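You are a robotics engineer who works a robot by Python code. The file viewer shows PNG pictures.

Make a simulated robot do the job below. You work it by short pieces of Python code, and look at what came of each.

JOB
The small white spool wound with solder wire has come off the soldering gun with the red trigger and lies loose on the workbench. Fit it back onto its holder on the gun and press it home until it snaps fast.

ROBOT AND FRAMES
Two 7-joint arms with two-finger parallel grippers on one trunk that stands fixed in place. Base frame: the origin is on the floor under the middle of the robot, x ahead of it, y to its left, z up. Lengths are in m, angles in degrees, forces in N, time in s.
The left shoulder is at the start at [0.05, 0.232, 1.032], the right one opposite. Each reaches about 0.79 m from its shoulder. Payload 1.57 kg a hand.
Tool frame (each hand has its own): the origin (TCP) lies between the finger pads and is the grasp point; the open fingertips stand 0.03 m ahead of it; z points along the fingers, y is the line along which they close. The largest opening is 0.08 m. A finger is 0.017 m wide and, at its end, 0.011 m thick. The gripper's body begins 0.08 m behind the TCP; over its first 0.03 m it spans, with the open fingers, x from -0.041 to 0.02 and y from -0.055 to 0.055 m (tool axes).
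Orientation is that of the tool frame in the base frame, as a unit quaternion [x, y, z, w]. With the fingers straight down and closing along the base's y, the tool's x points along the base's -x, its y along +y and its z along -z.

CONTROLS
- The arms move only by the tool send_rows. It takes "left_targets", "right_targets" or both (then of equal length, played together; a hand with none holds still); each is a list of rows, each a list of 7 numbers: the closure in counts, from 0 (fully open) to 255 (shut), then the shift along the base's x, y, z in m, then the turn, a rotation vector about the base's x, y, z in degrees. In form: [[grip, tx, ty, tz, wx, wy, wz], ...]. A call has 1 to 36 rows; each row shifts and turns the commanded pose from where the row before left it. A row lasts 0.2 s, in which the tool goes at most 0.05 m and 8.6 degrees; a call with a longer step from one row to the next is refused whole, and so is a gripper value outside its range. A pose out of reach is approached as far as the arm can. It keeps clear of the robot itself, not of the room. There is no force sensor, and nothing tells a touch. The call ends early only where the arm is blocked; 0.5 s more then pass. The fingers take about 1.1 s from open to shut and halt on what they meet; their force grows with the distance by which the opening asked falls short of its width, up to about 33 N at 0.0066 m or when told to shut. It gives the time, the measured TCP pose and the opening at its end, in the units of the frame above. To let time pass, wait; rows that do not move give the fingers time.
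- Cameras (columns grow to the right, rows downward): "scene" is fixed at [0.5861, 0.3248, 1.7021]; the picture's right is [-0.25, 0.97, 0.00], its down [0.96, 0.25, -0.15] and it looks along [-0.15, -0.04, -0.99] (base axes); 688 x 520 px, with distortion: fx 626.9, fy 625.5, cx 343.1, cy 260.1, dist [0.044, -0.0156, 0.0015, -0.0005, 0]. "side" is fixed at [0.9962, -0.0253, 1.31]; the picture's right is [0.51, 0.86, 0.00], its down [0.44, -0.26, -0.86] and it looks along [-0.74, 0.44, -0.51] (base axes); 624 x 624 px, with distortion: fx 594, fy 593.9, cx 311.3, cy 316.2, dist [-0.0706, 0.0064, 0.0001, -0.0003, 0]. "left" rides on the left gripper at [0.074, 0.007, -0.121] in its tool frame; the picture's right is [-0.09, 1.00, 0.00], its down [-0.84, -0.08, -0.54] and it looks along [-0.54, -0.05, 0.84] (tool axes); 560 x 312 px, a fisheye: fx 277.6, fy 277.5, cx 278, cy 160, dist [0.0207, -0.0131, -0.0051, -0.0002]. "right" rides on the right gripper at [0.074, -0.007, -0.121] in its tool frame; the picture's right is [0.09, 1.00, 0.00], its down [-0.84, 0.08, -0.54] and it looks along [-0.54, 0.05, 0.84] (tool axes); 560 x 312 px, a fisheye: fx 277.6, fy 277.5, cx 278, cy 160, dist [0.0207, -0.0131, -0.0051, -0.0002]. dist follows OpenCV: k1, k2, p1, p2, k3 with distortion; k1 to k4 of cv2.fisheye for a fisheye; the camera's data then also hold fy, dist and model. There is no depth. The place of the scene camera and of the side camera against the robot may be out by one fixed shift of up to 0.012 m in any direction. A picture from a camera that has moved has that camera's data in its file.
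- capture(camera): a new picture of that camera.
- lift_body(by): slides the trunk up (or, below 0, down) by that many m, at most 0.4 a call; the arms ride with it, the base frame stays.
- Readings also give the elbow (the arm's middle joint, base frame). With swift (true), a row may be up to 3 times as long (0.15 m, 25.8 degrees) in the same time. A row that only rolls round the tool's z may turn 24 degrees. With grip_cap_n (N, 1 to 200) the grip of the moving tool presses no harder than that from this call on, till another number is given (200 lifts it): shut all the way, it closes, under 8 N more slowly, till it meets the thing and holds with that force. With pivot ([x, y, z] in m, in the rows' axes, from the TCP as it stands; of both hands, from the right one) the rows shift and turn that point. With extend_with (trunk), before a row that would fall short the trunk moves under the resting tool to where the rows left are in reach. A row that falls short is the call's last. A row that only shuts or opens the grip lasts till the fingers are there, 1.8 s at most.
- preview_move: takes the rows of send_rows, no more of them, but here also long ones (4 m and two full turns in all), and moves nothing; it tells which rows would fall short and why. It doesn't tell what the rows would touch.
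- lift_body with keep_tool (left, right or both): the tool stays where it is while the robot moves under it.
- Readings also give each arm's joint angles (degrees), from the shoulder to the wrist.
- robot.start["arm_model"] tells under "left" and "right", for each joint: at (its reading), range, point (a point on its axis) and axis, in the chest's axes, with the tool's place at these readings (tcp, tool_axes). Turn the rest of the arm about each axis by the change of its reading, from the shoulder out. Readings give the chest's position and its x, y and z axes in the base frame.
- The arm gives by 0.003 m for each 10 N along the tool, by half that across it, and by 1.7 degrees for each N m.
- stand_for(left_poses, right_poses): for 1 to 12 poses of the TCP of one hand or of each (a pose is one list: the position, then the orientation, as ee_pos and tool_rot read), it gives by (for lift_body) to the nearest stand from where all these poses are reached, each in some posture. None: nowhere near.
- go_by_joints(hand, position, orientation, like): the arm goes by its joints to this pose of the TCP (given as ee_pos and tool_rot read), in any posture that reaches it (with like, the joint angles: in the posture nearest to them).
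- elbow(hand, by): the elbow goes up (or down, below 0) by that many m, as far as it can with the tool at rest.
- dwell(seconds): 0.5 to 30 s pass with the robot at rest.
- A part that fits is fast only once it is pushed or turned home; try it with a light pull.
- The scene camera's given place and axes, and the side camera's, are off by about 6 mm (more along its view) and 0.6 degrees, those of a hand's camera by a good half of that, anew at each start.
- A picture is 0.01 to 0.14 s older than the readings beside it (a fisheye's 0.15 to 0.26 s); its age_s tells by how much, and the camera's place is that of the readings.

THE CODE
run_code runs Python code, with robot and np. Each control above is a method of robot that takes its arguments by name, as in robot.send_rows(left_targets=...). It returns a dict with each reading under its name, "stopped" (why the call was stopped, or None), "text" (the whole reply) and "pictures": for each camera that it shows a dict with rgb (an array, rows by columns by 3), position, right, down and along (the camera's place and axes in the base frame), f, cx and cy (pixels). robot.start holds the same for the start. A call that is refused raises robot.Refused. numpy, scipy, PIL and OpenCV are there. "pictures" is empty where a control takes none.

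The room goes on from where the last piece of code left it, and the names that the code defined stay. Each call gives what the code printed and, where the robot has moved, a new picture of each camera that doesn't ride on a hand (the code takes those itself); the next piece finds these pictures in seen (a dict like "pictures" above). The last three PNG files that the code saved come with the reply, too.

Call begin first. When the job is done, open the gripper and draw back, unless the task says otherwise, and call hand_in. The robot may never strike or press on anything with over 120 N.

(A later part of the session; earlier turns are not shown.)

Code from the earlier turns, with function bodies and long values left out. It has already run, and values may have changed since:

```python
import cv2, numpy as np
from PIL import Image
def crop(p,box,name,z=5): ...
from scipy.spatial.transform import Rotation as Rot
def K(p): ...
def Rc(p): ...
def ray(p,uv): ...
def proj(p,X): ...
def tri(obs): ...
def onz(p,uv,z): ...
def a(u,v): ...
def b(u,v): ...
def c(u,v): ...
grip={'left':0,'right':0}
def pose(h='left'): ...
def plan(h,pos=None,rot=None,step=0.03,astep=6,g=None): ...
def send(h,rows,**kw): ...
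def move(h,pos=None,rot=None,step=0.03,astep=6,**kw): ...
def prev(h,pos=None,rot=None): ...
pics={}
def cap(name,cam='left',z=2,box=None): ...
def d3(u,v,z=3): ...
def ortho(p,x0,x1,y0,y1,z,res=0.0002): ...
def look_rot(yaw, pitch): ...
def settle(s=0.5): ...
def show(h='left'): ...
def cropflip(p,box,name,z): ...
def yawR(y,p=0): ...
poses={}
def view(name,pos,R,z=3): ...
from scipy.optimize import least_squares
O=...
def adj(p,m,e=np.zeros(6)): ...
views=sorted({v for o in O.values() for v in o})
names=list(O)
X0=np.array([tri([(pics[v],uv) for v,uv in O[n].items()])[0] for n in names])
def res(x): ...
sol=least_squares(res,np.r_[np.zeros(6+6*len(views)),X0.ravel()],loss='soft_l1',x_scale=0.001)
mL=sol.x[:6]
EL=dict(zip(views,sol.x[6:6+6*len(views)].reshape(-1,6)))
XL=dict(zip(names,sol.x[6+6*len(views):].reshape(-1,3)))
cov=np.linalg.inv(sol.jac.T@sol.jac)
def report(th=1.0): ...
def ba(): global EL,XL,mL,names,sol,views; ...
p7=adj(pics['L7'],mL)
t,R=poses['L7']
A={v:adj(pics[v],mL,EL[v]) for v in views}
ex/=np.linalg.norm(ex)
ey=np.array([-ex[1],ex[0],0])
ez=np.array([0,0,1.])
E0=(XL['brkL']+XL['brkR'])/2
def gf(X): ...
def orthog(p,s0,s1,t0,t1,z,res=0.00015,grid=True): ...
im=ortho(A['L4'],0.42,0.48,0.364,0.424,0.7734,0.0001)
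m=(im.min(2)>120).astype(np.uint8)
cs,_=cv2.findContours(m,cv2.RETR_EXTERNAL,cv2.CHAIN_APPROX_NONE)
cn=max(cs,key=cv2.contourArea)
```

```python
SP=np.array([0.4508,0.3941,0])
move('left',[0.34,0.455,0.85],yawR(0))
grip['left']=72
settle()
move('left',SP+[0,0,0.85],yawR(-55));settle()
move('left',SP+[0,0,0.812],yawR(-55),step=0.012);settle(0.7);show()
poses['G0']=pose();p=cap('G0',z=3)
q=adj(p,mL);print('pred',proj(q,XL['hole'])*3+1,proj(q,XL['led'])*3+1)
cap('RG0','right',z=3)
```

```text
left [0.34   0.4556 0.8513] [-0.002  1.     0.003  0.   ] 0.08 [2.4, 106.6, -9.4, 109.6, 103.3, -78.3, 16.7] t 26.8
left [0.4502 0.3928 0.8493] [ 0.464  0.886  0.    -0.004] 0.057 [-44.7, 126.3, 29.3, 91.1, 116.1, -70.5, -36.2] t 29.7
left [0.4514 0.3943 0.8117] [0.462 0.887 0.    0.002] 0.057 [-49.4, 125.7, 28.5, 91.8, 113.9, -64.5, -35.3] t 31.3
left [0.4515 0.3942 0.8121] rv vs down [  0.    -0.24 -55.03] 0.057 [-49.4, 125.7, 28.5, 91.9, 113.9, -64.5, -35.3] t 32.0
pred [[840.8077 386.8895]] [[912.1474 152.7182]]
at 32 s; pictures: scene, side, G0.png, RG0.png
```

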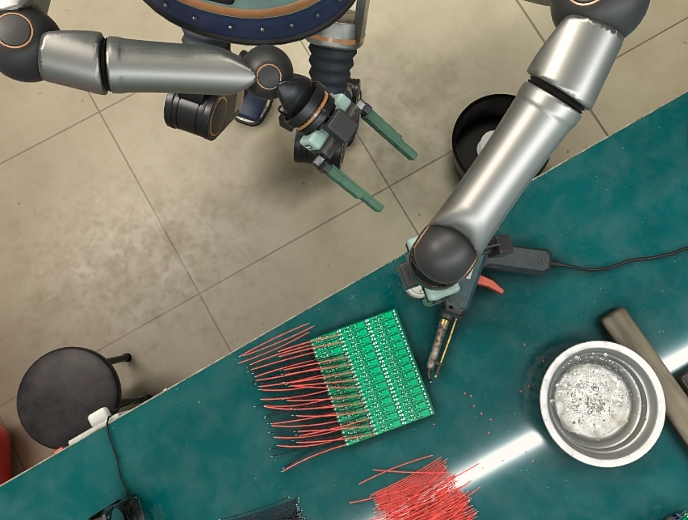

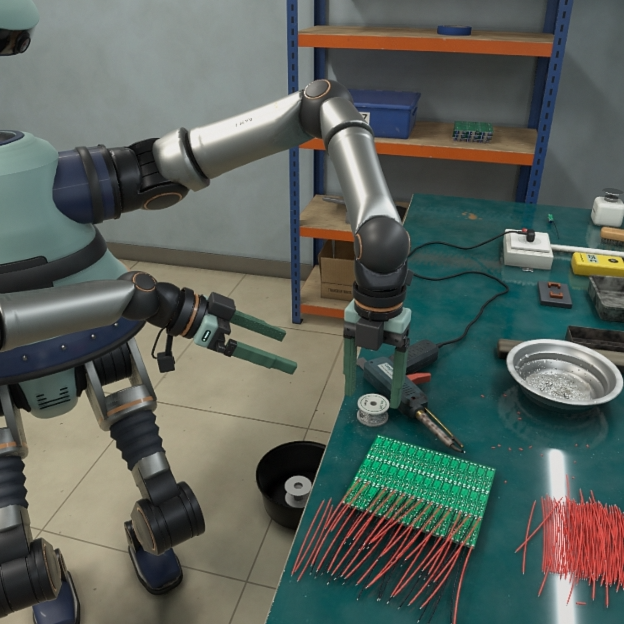

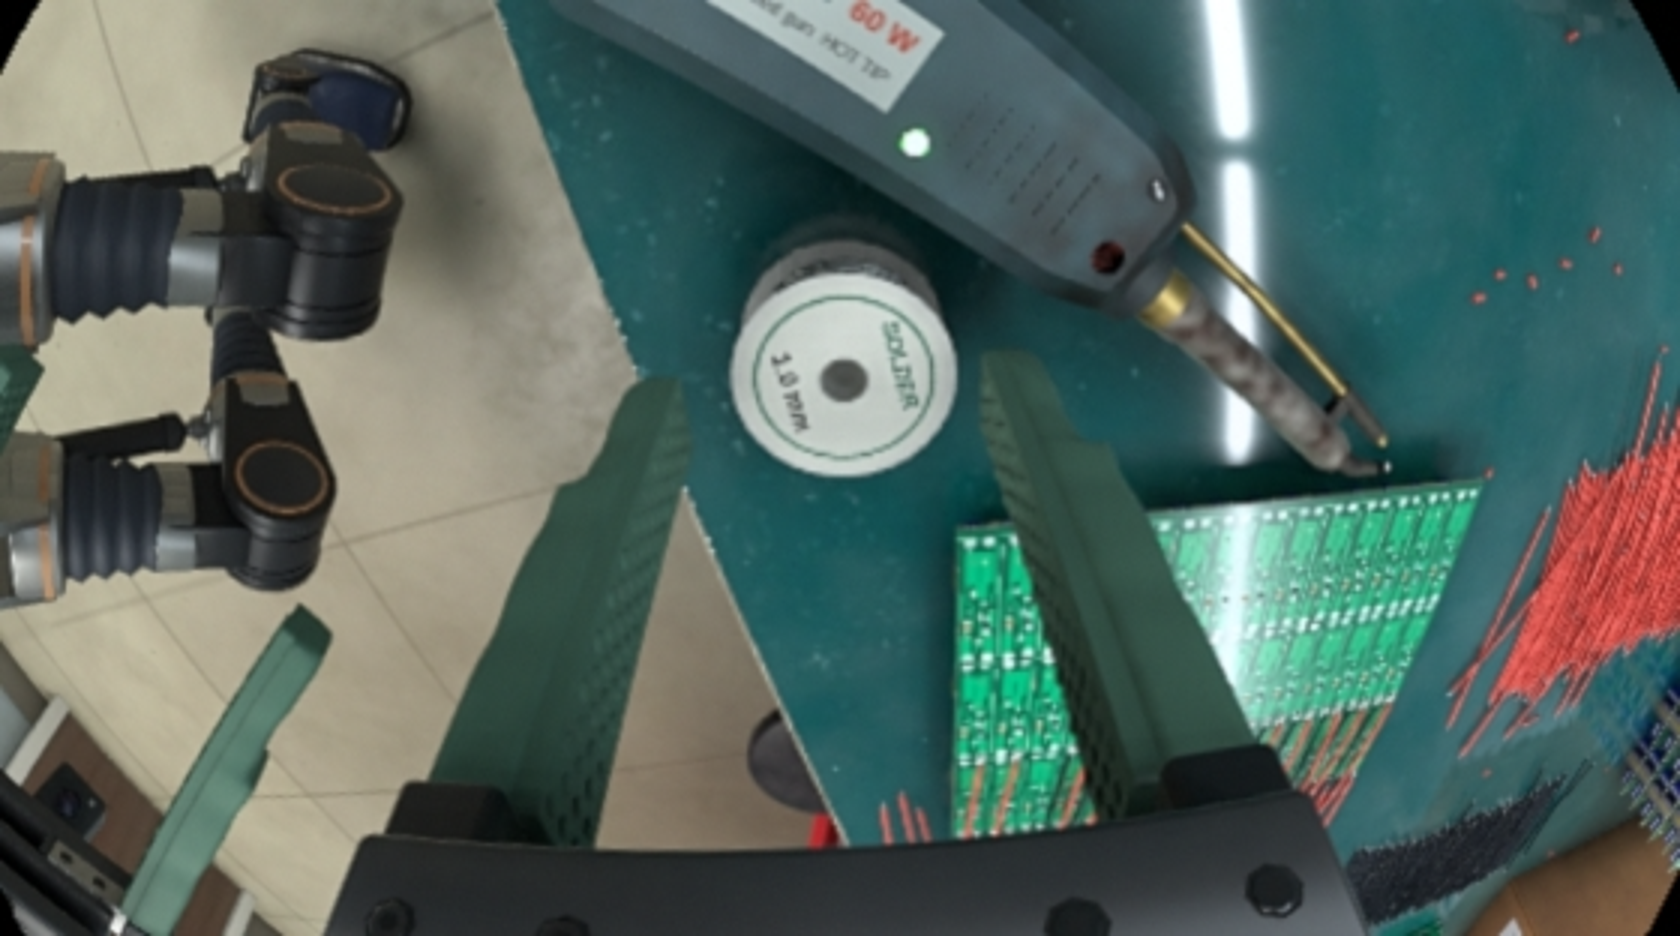

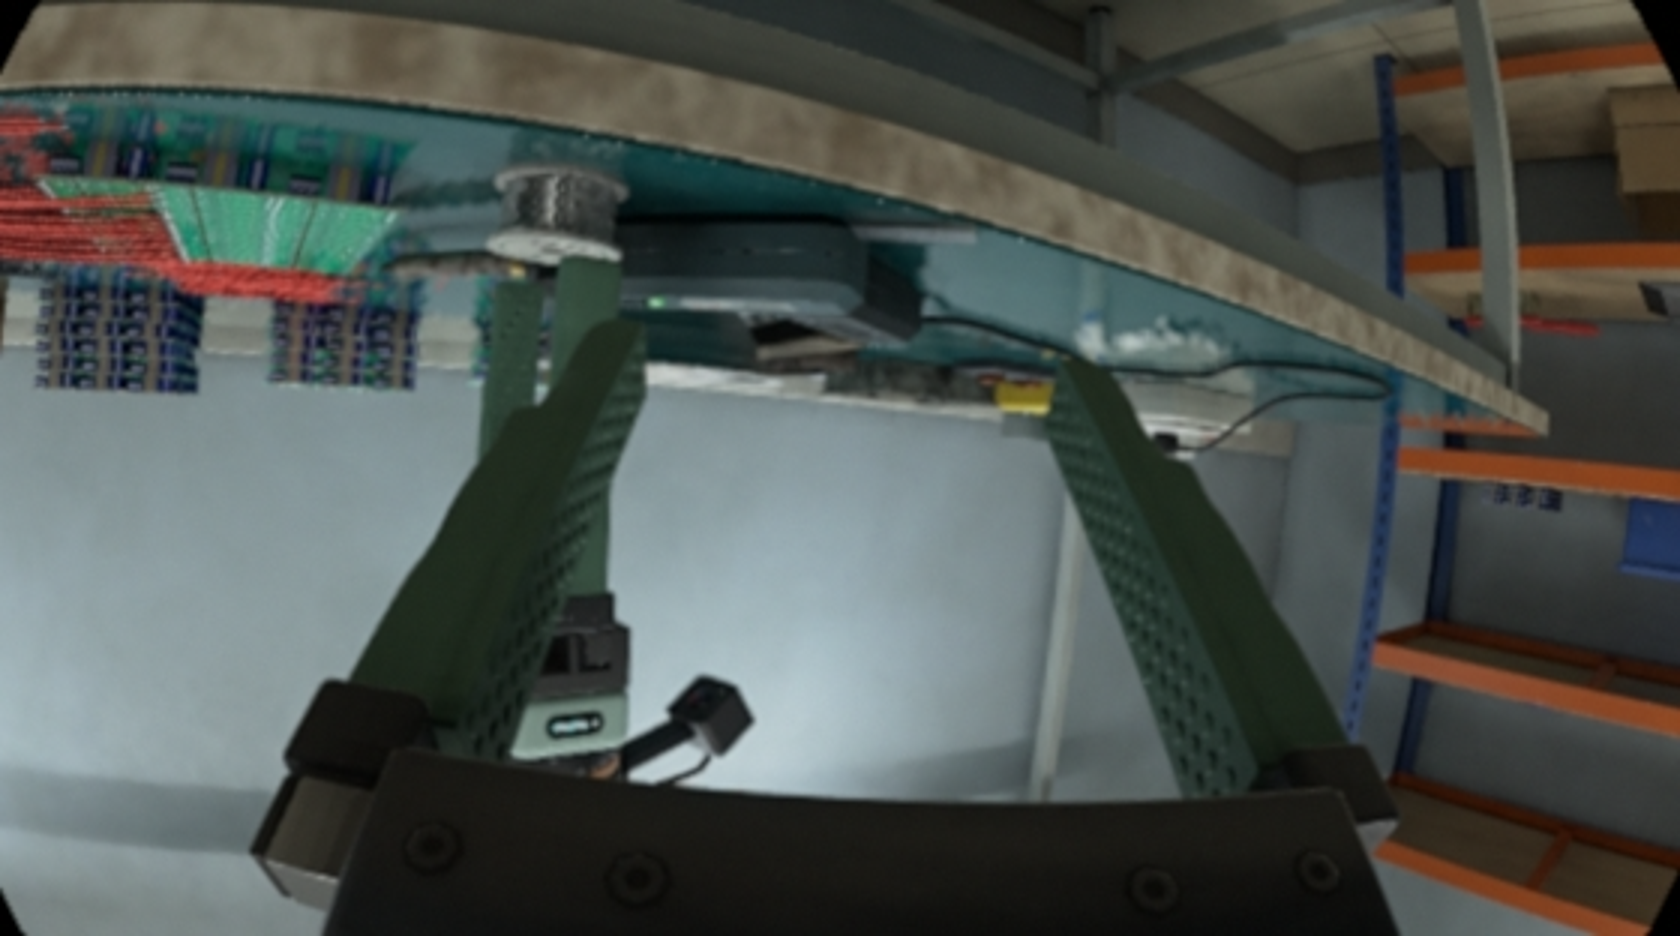

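```python
O['hole']['G0']=d3(844,380);O['led']['G0']=d3(915,142);O['red']['G0']=d3(1108,257);O['lab3']['G0']=d3(944,33);O['lab4']['G0']=d3(887,112);O['pcb']['G0']=d3(956,527);O['cr1']['G0']=d3(1573,37);O['cr2']['G0']=d3(1480,298)
ba();report();print(EL['G0'][:3]*1000,np.degrees(EL['G0'][3:]))
H=onz(adj(pics['G0'],mL),d3(844,380),XL['hole'][2]);print(H)
t,R=pose();print('in tool',R.inv().apply(H-t))
move('left',[H[0],H[1],0.792],yawR(-55),step=0.007);settle();show()
cap('G1',z=3);cap('RG1','right',z=6,box=(120,30,340,150))
```

```text
[-0.0019 -0.0048  0.0045] [ 0.0945  0.4651 -0.4331]
rms px 5.559022127211647
hole [0.4511 0.3948 0.7728]
led [0.4361 0.444  0.782 ]
brkL [0.3197 0.4492 0.7523]
brkR [0.3205 0.4672 0.7524]
pcb [0.4982 0.3697 0.7618]
screw [0.3731 0.4456 0.7813]
red [0.4777 0.4454 0.7815]
hs1 [0.3879 0.4901 0.7804]
hs2 [0.3745 0.559  0.7801]
lab1 [0.3853 0.4485 0.781 ]
lab2 [0.3864 0.4656 0.7808]
lab3 [0.4303 0.4629 0.7811]
lab4 [0.4292 0.4461 0.7811]
cr1 [0.4994 0.5683 0.75  ]
cr2 [0.5904 0.4994 0.7513]
   brkL L6 [-0.2754 -1.2269]
   cr1 G0 [-53.0873 -55.708 ]
[-0.0516  0.2351  0.5528] [-0.1211 -0.0895 -0.1059]
[0.4511 0.3956 0.7728]
in tool [0.0015 0.0004 0.0393]
left [0.4525 0.3953 0.7907] [0.462 0.887 0.    0.002] 0.057 [-52.6, 126.1, 28.5, 91.2, 113.3, -61.6, -35.4] t 33.0
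left [0.4523 0.3953 0.7909] rv vs down [  0.    -0.24 -55.03] 0.057 [-52.5, 126.1, 28.4, 91.2, 113.3, -61.6, -35.3] t 33.5
at 34 s; pictures: scene, side, G1.png, RG1.png
```

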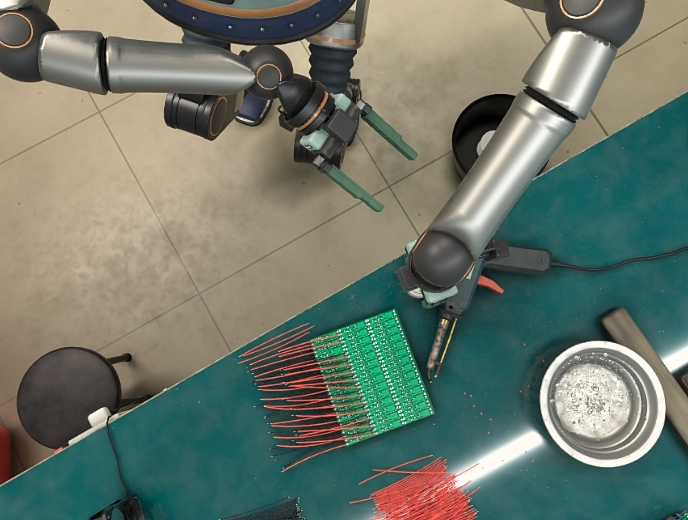

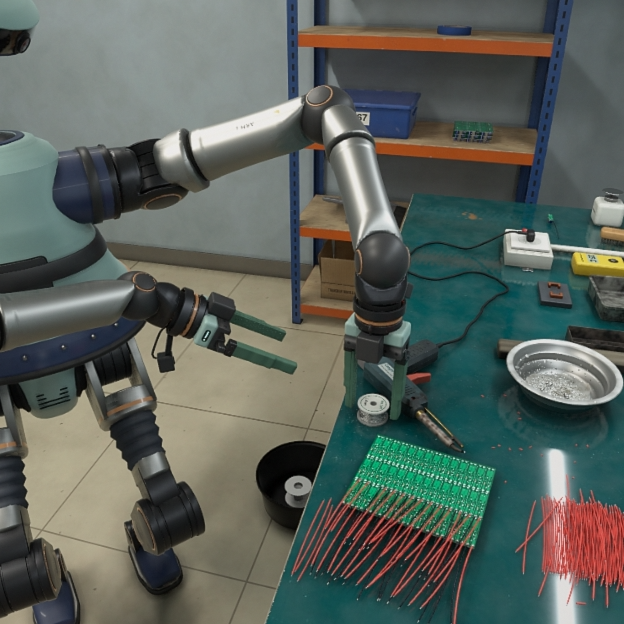

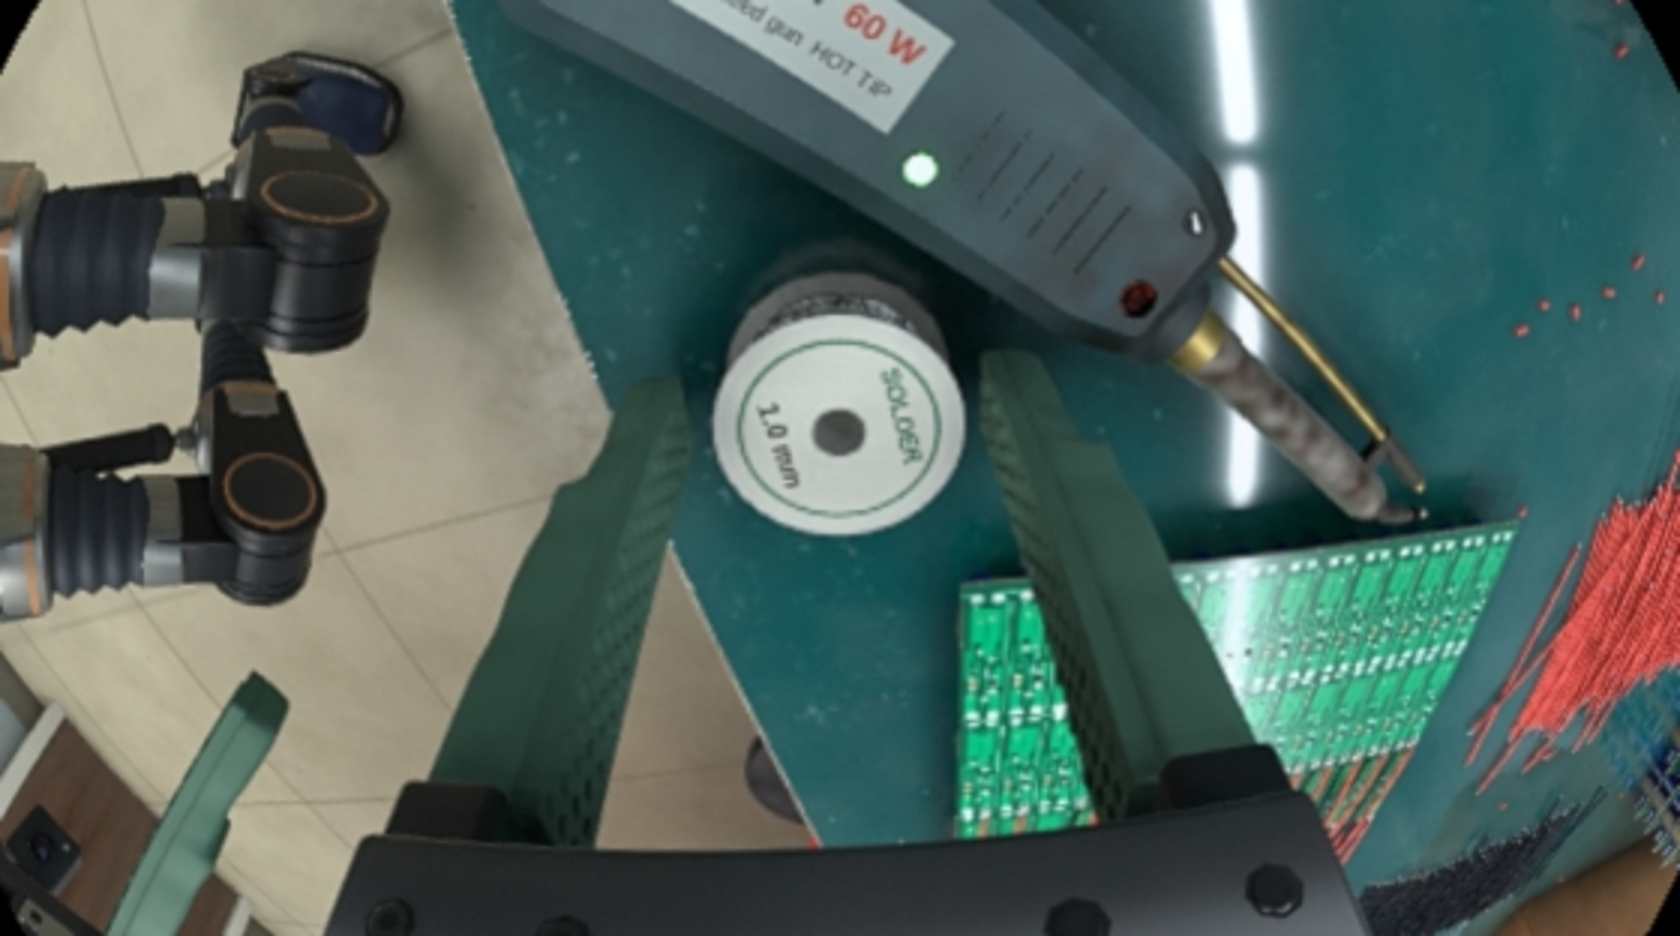

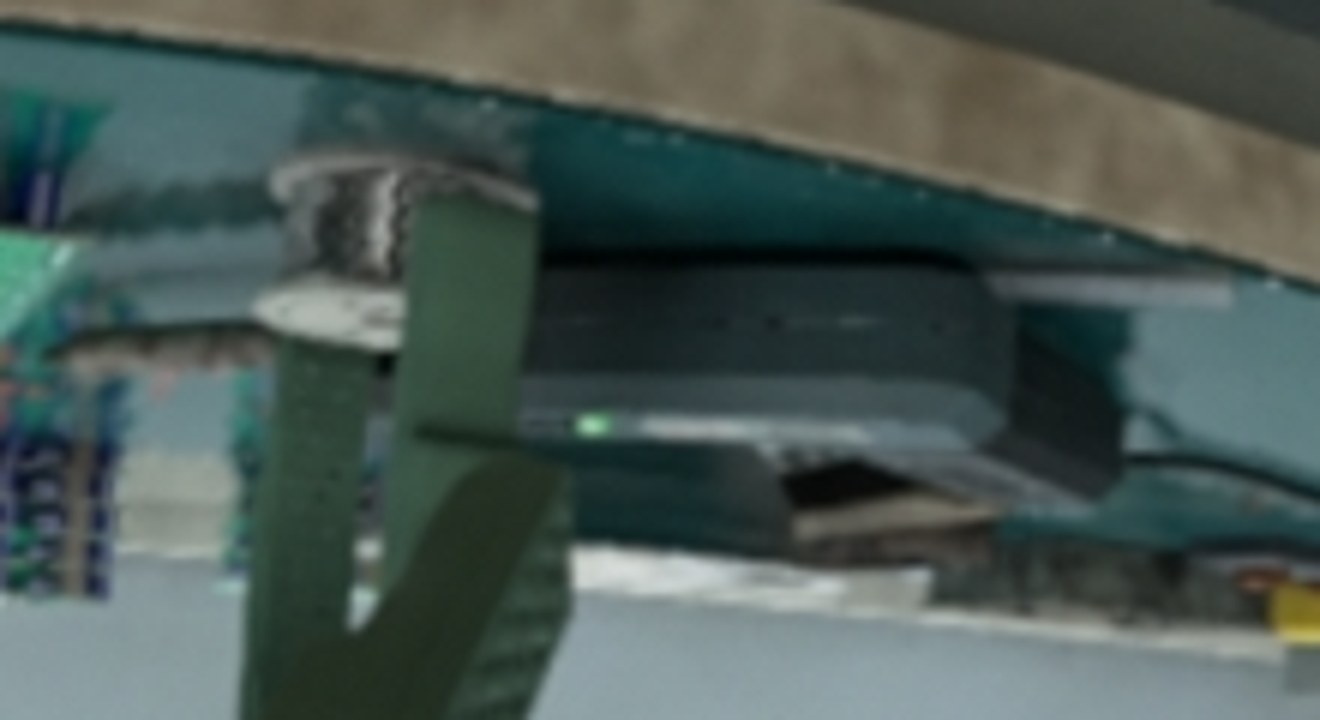

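```python
del O['cr1']['G0']
O['hole']['G1']=d3(839,432);O['led']['G1']=d3(920,169);O['red']['G1']=d3(1138,298);O['lab3']['G1']=d3(956,42);O['lab4']['G1']=d3(889,134);O['pcb']['G1']=d3(960,582);O['cr2']['G1']=d3(1522,331)
ba();report()
H=onz(adj(pics['G1'],mL),d3(839,432),XL['hole'][2]);print(H)
t,R=pose();print('in tool',R.inv().apply(H-t))
move('left',[H[0],H[1],0.7812],None,step=0.004);settle();show()
cap('RG2','right',z=6,box=(120,30,340,150))
send('left',[[255,0,0,0,0,0,0]],grip_cap_n=25);settle(1.0);show()
poses['G2']=pose();cap('G2',z=3);cap('RG3','right',z=6,box=(120,30,340,150))
```

```text
[-0.0019 -0.0039  0.0038] [ 0.1773  0.5158 -0.3723]
rms px 0.2393552355965702
hole [0.4514 0.395  0.773 ]
led [0.4364 0.4443 0.7824]
brkL [0.3197 0.4496 0.7527]
brkR [0.3205 0.4676 0.7529]
pcb [0.4985 0.3698 0.7618]
screw [0.3732 0.4459 0.7817]
red [0.4782 0.4458 0.7817]
hs1 [0.3881 0.4905 0.7809]
hs2 [0.3746 0.5595 0.7807]
lab1 [0.3855 0.4488 0.7814]
lab2 [0.3865 0.4659 0.7813]
lab3 [0.4306 0.4632 0.7814]
lab4 [0.4296 0.4463 0.7814]
cr1 [0.4994 0.5688 0.7505]
cr2 [0.5916 0.4998 0.751 ]
   brkL L6 [-0.2907 -1.1644]
[0.4512 0.396  0.773 ]
in tool [ 0.0012 -0.0005  0.0179]
left [0.4495 0.3951 0.7828] [ 0.462  0.887 -0.001  0.003] 0.057 [-53.6, 126.1, 28.3, 91.3, 112.9, -60.4, -35.1] t 34.4
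left [0.4495 0.3952 0.783 ] rv vs down [  0.    -0.24 -55.03] 0.057 [-53.6, 126.1, 28.3, 91.3, 112.9, -60.4, -35.1] t 34.9
left [0.4497 0.3955 0.783 ] [ 0.462  0.887 -0.002  0.   ] 0.0449 [-53.9, 126.3, 28.5, 90.8, 113.3, -60.8, -35.4] t 35.9
left [0.4497 0.3955 0.783 ] rv vs down [ -0.24   0.   -55.03] 0.0449 [-53.9, 126.3, 28.5, 90.8, 113.3, -60.8, -35.4] t 36.9
at 37 s; pictures: scene, side, RG2.png, G2.png, RG3.png
```

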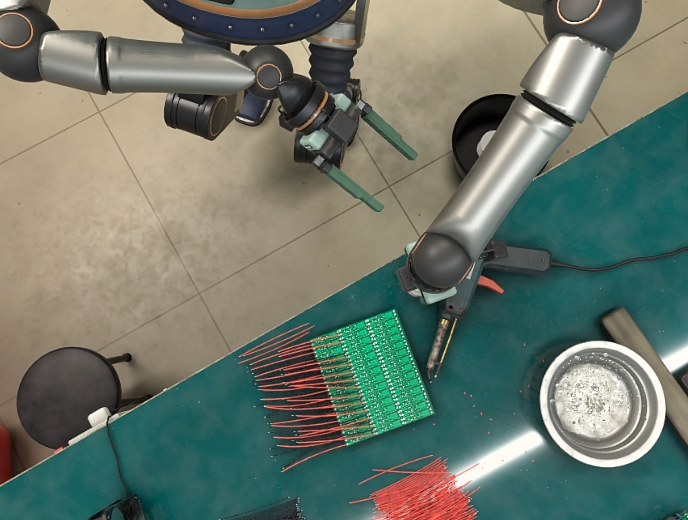

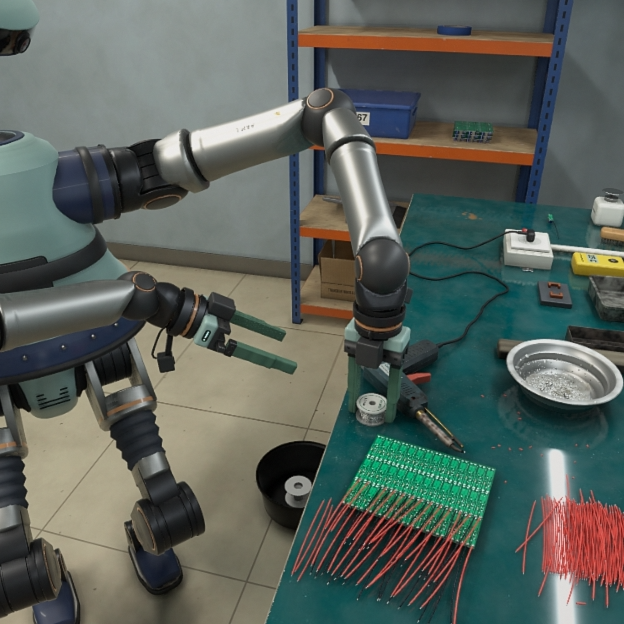

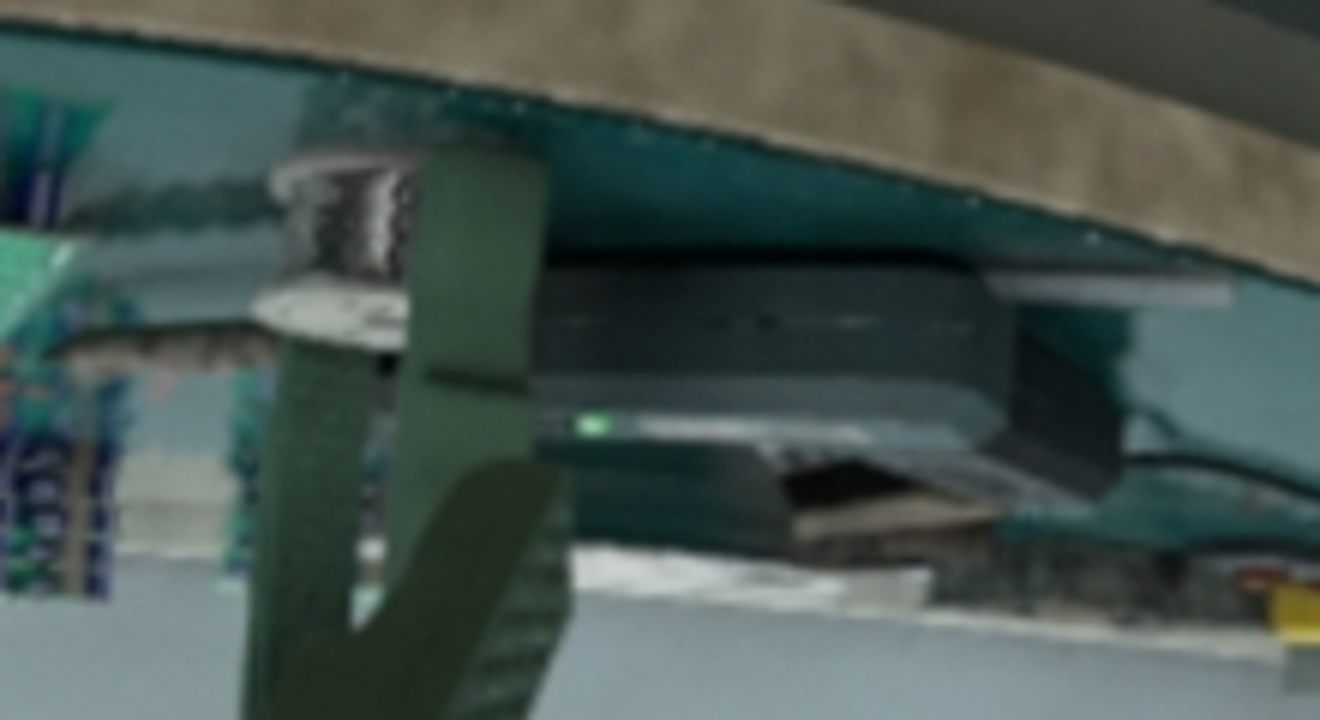

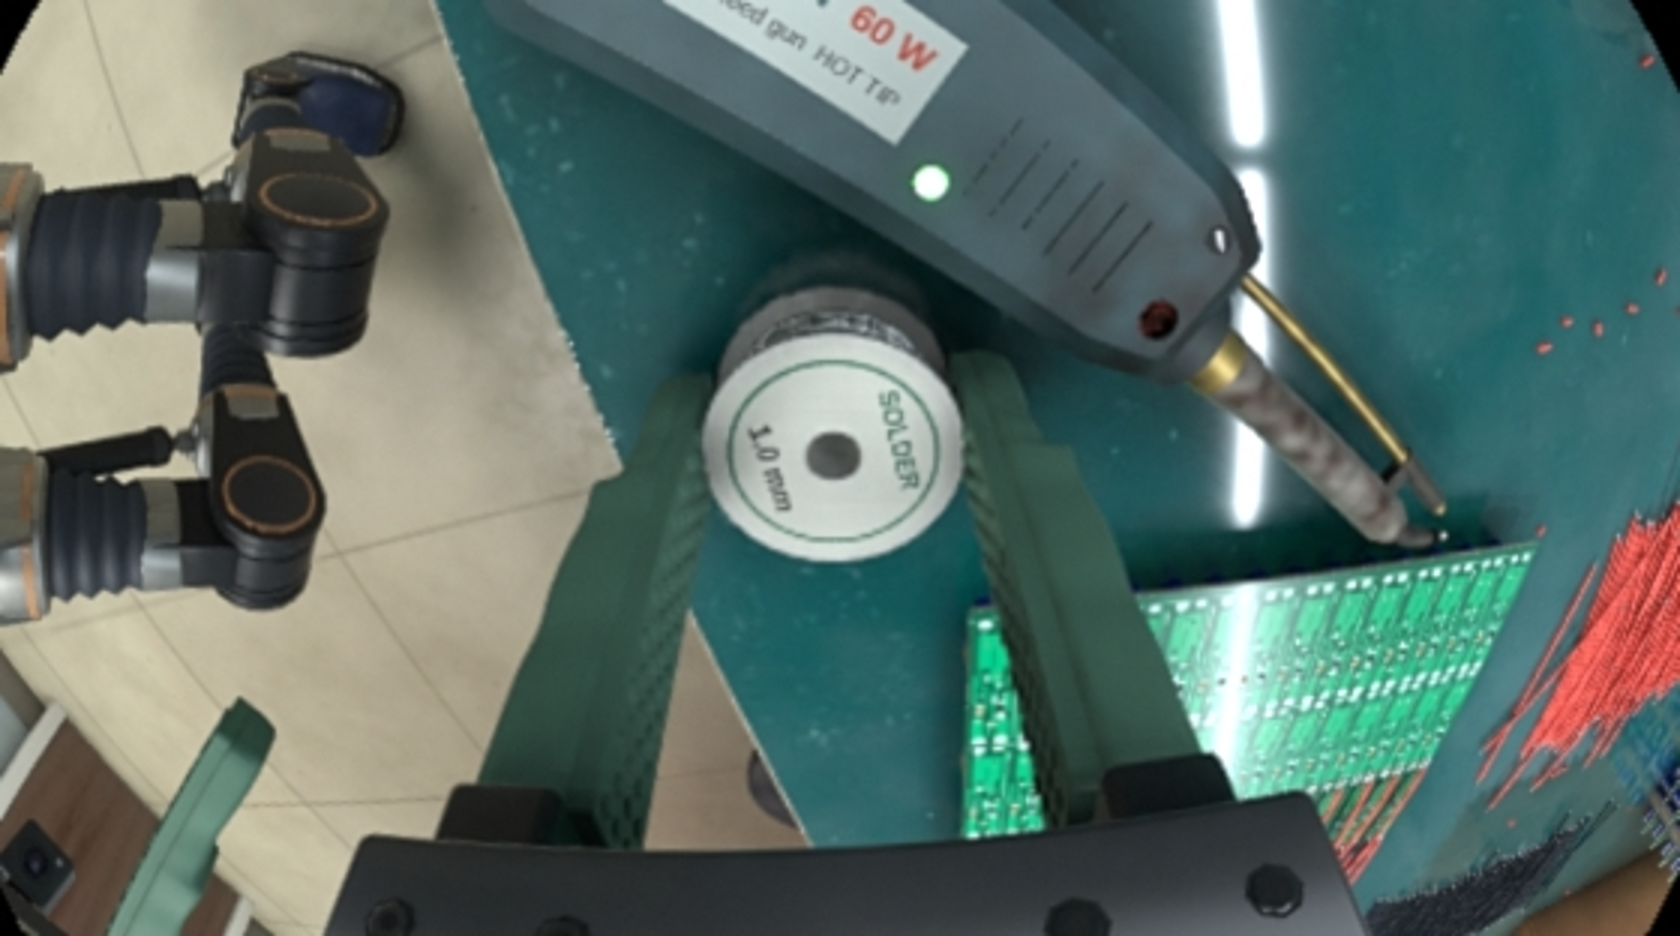

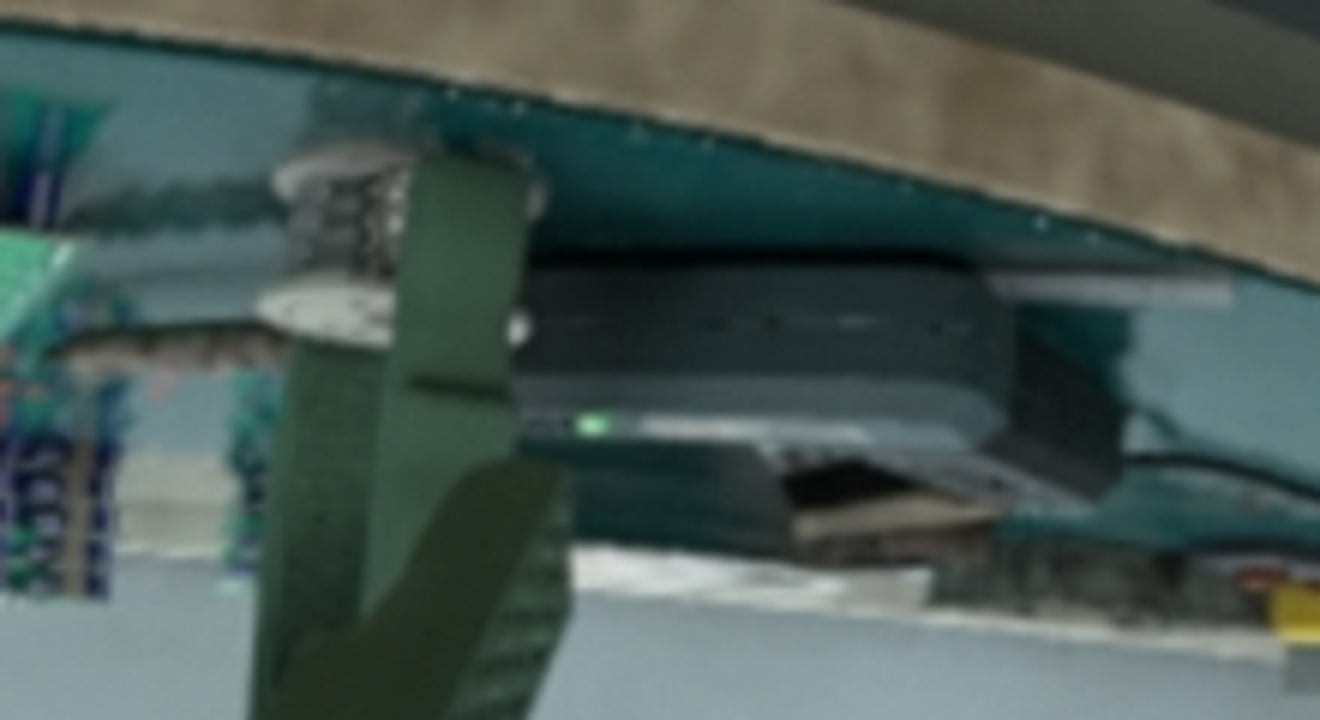

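```python
ex=(XL['lab3']+XL['lab4']-XL['lab1']-XL['lab2']);ex[2]=0;ex/=np.linalg.norm(ex);ey=np.array([-ex[1],ex[0],0])
E0=(XL['brkL']+XL['brkR'])/2;E0[2]=0
def pnp(p,obs,m=None,XW=None,sp=0.002,sr=0.006):
    m=mL if m is None else m;XW=XL if XW is None else XW
    f=lambda e:np.r_[np.ravel([(proj(adj(p,m,e),XW[n])[0]-uv)/0.3 for n,uv in obs.items()]),e/([sp]*3+[sr]*3)]
    s=least_squares(f,np.zeros(6),x_scale=0.001,loss='soft_l1');print('pnp',(s.x[:3]*1000).round(2),np.degrees(s.x[3:]).round(2),'rms',np.sqrt(np.mean(s.fun[:-6]**2))*.3)
    return adj(p,m,s.x)
q=pnp(pics['G2'],{'led':d3(931,183),'red':d3(1158,320),'lab3':d3(969,45),'lab4':d3(897,146),'pcb':d3(969,606),'cr2':d3(1544,348)})
H=onz(q,d3(833,456),0.773);HC=(H-q['position'])@Rc(q);print(H,'in cam',HC)
q0=adj(pics['G2'],mL);t,R=poses['G2'];HT=R.inv().apply(q0['position']+Rc(q0)@HC-t);print('in tool',HT)
send('left',[[255,0,0,0.011,0,0,0]]*5);settle()
tgt=E0+0.013*ex
move('left',tgt+[0,0,0.835],yawR(-15),step=0.02);settle()
move('left',tgt+[0,0,0.812],yawR(-15),step=0.008);settle(0.7);show()
poses['P0']=pose();cap('P0',z=3);cap('RP0','right',z=6,box=(220,30,440,150))
```

```text
pnp [0.05 0.13 0.52] [-0.38 -0.02 -0.07] rms 0.24992086971762273
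[0.4499 0.394  0.773 ] in cam [-0.0004 -0.0044  0.1456]
in tool [-0.0001 -0.0005  0.0102]
left [0.4511 0.3968 0.8366] [ 0.462  0.887 -0.002  0.   ] 0.0449 [-46.3, 125.5, 29.3, 91.1, 115.3, -68.7, -36.4] t 38.4
left [0.3318 0.4575 0.8345] [ 0.127  0.992  0.002 -0.002] 0.0449 [9.3, 103.5, -16.8, 111.1, 99.7, -78.8, 2.4] t 40.7
left [0.3346 0.456  0.8122] [0.129 0.992 0.    0.001] 0.0449 [7.6, 101.1, -17.9, 111.0, 96.9, -76.6, 2.9] t 42.2
left [0.3344 0.4559 0.8125] rv vs down [  0.    -0.11 -14.82] 0.0449 [7.6, 101.1, -17.9, 111.0, 97.0, -76.6, 2.9] t 42.9
at 43 s; pictures: scene, side, P0.png, RP0.png
```

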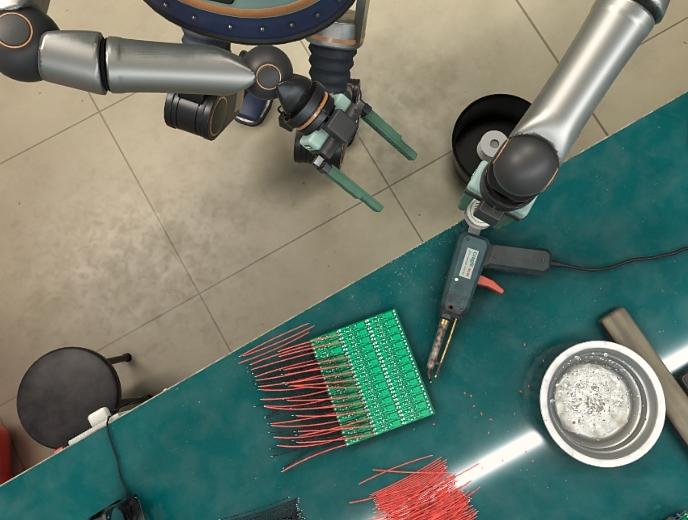

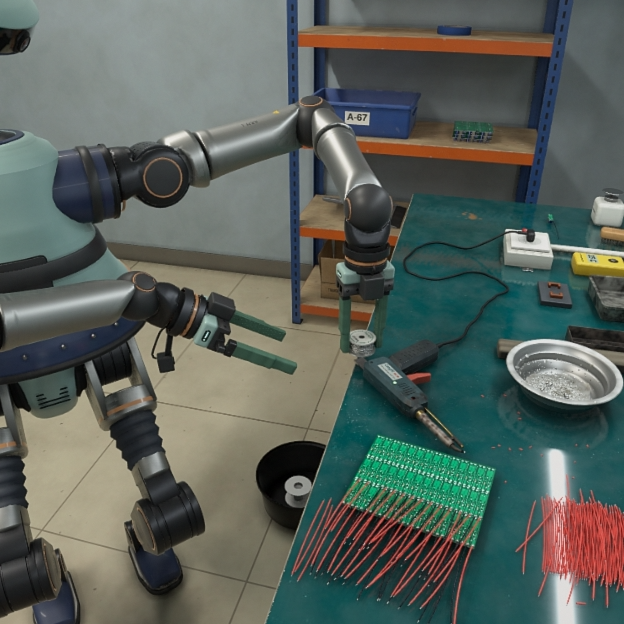

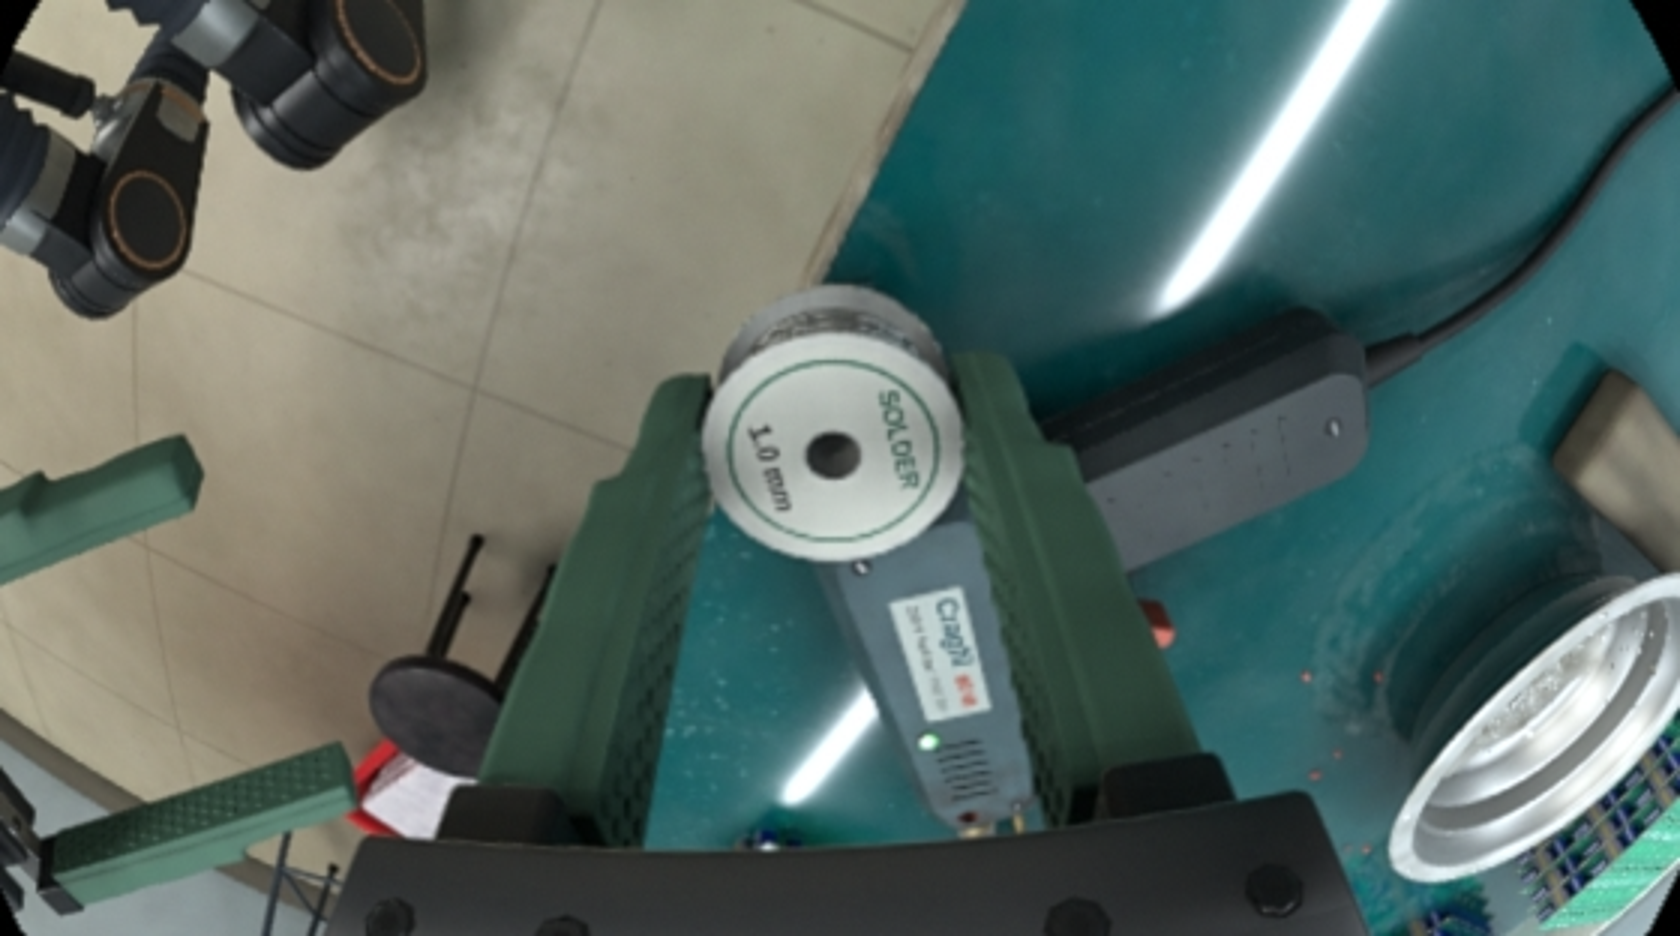

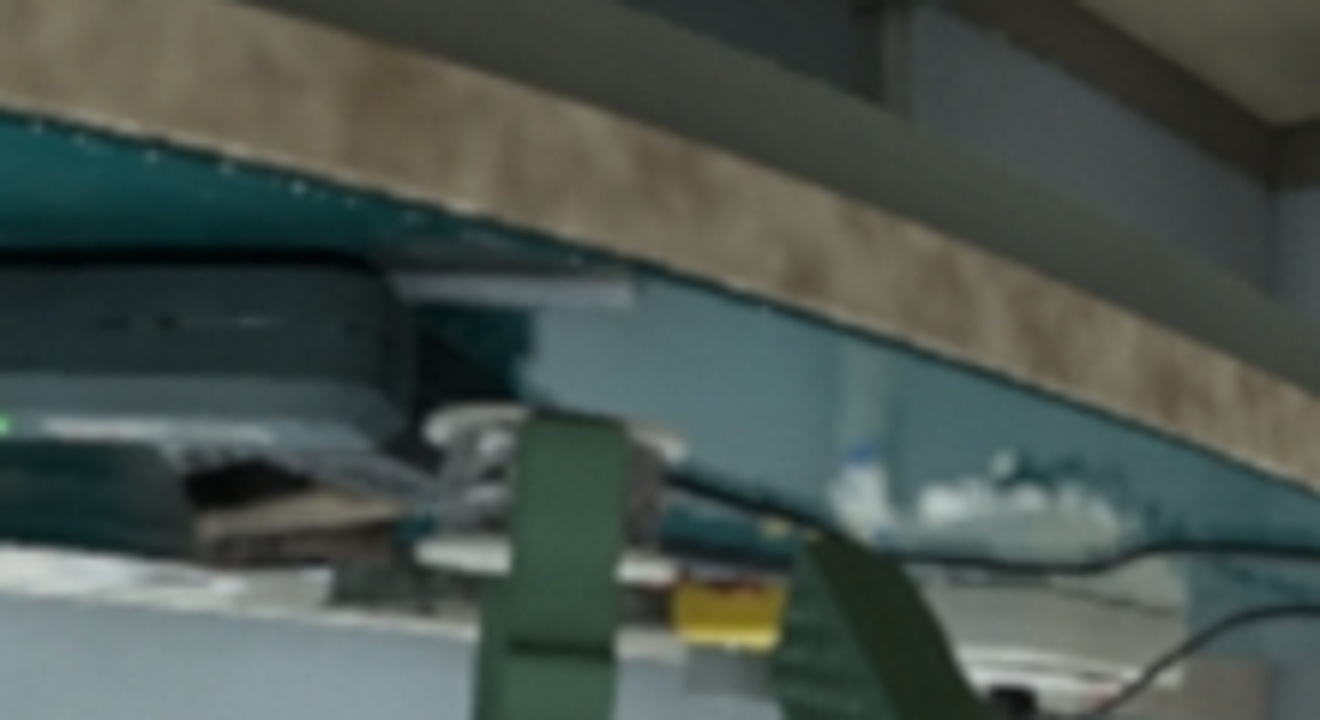

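```python
q=pnp(pics['P0'],{'led':d3(930,742),'screw':d3(862,567),'lab1':d3(889,602),'lab2':d3(961,586),'lab3':d3(991,710),'lab4':d3(925,722),'hs2':d3(1333,428),'cr1':d3(1307,677)})
H=q['position']+Rc(q)@HC;print(H,gf(H))
for pos,R in [([0.335,0.335,0.81],look_rot(80,64)),([0.33,0.335,0.815],look_rot(76,64)),([0.33,0.34,0.81],look_rot(76,68))]:
    prev('right',pos,R)
```

```text
pnp [ 0.47 -0.2  -0.31] [ 0.35 -0.1  -0.  ] rms 0.41493458040829817
[0.332  0.4541 0.8027] [ 12.1302  -3.781  802.727 ]
every row is in reach
every row is in reach
every row is in reach
at 43 s; pictures: scene, side
```

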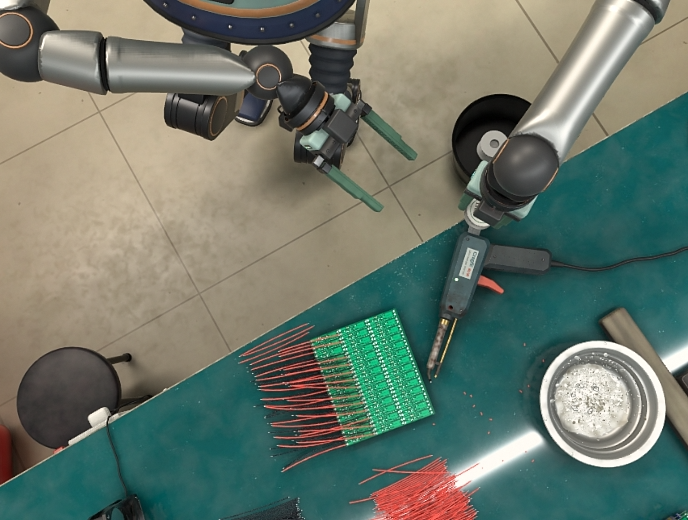

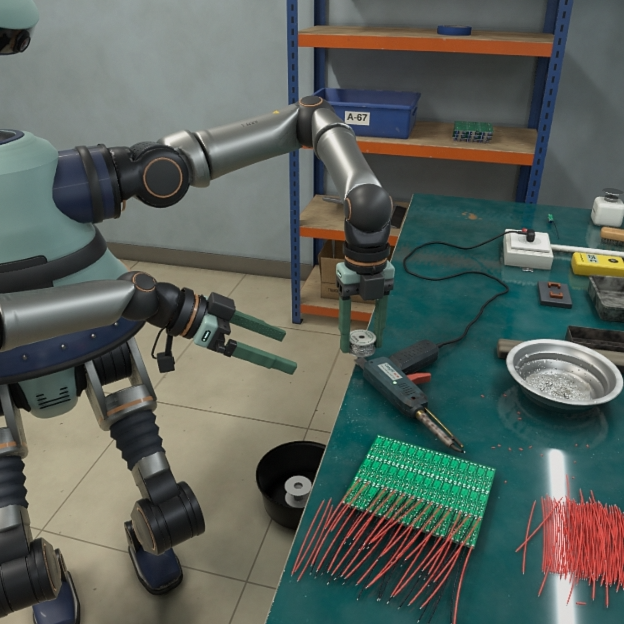

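```python
move('right',[0.335,0.335,0.81],look_rot(80,64),step=0.012);settle()
def rel(ds=0,dt=0,dz=0,n=1,g=None,h='left'):
    d=(ds*ex+dt*ey+dz*ez)/1000/n
    return send(h,[[grip[h] if g is None else g,*map(float,d),0,0,0]]*n)
rel(0.5,3.8,0,2);rel(0,0,-20,4);settle(0.7);show()
poses['P1']=pose();cap('P1',z=3);cap('RP1','right',z=3)
```

```text
right [0.3312 0.3343 0.8106] [-0.545  0.651  0.341  0.404] 0.0801 [79.1, -17.3, -105.8, 78.6, -150.6, 21.0, -120.7] t 44.1
left [0.3349 0.4613 0.8112] [0.129 0.992 0.    0.001] 0.0449 [7.7, 101.2, -18.2, 110.0, 97.2, -76.5, 1.8] t 45.5
left [0.3342 0.4606 0.7927] [0.129 0.992 0.    0.001] 0.0449 [6.3, 99.2, -19.1, 109.8, 94.6, -74.9, 2.4] t 46.7
left [0.3342 0.4606 0.7923] rv vs down [  0.    -0.11 -14.82] 0.0449 [6.2, 99.2, -19.1, 109.8, 94.6, -74.9, 2.4] t 47.4
at 47 s; pictures: scene, side, P1.png, RP1.png
```

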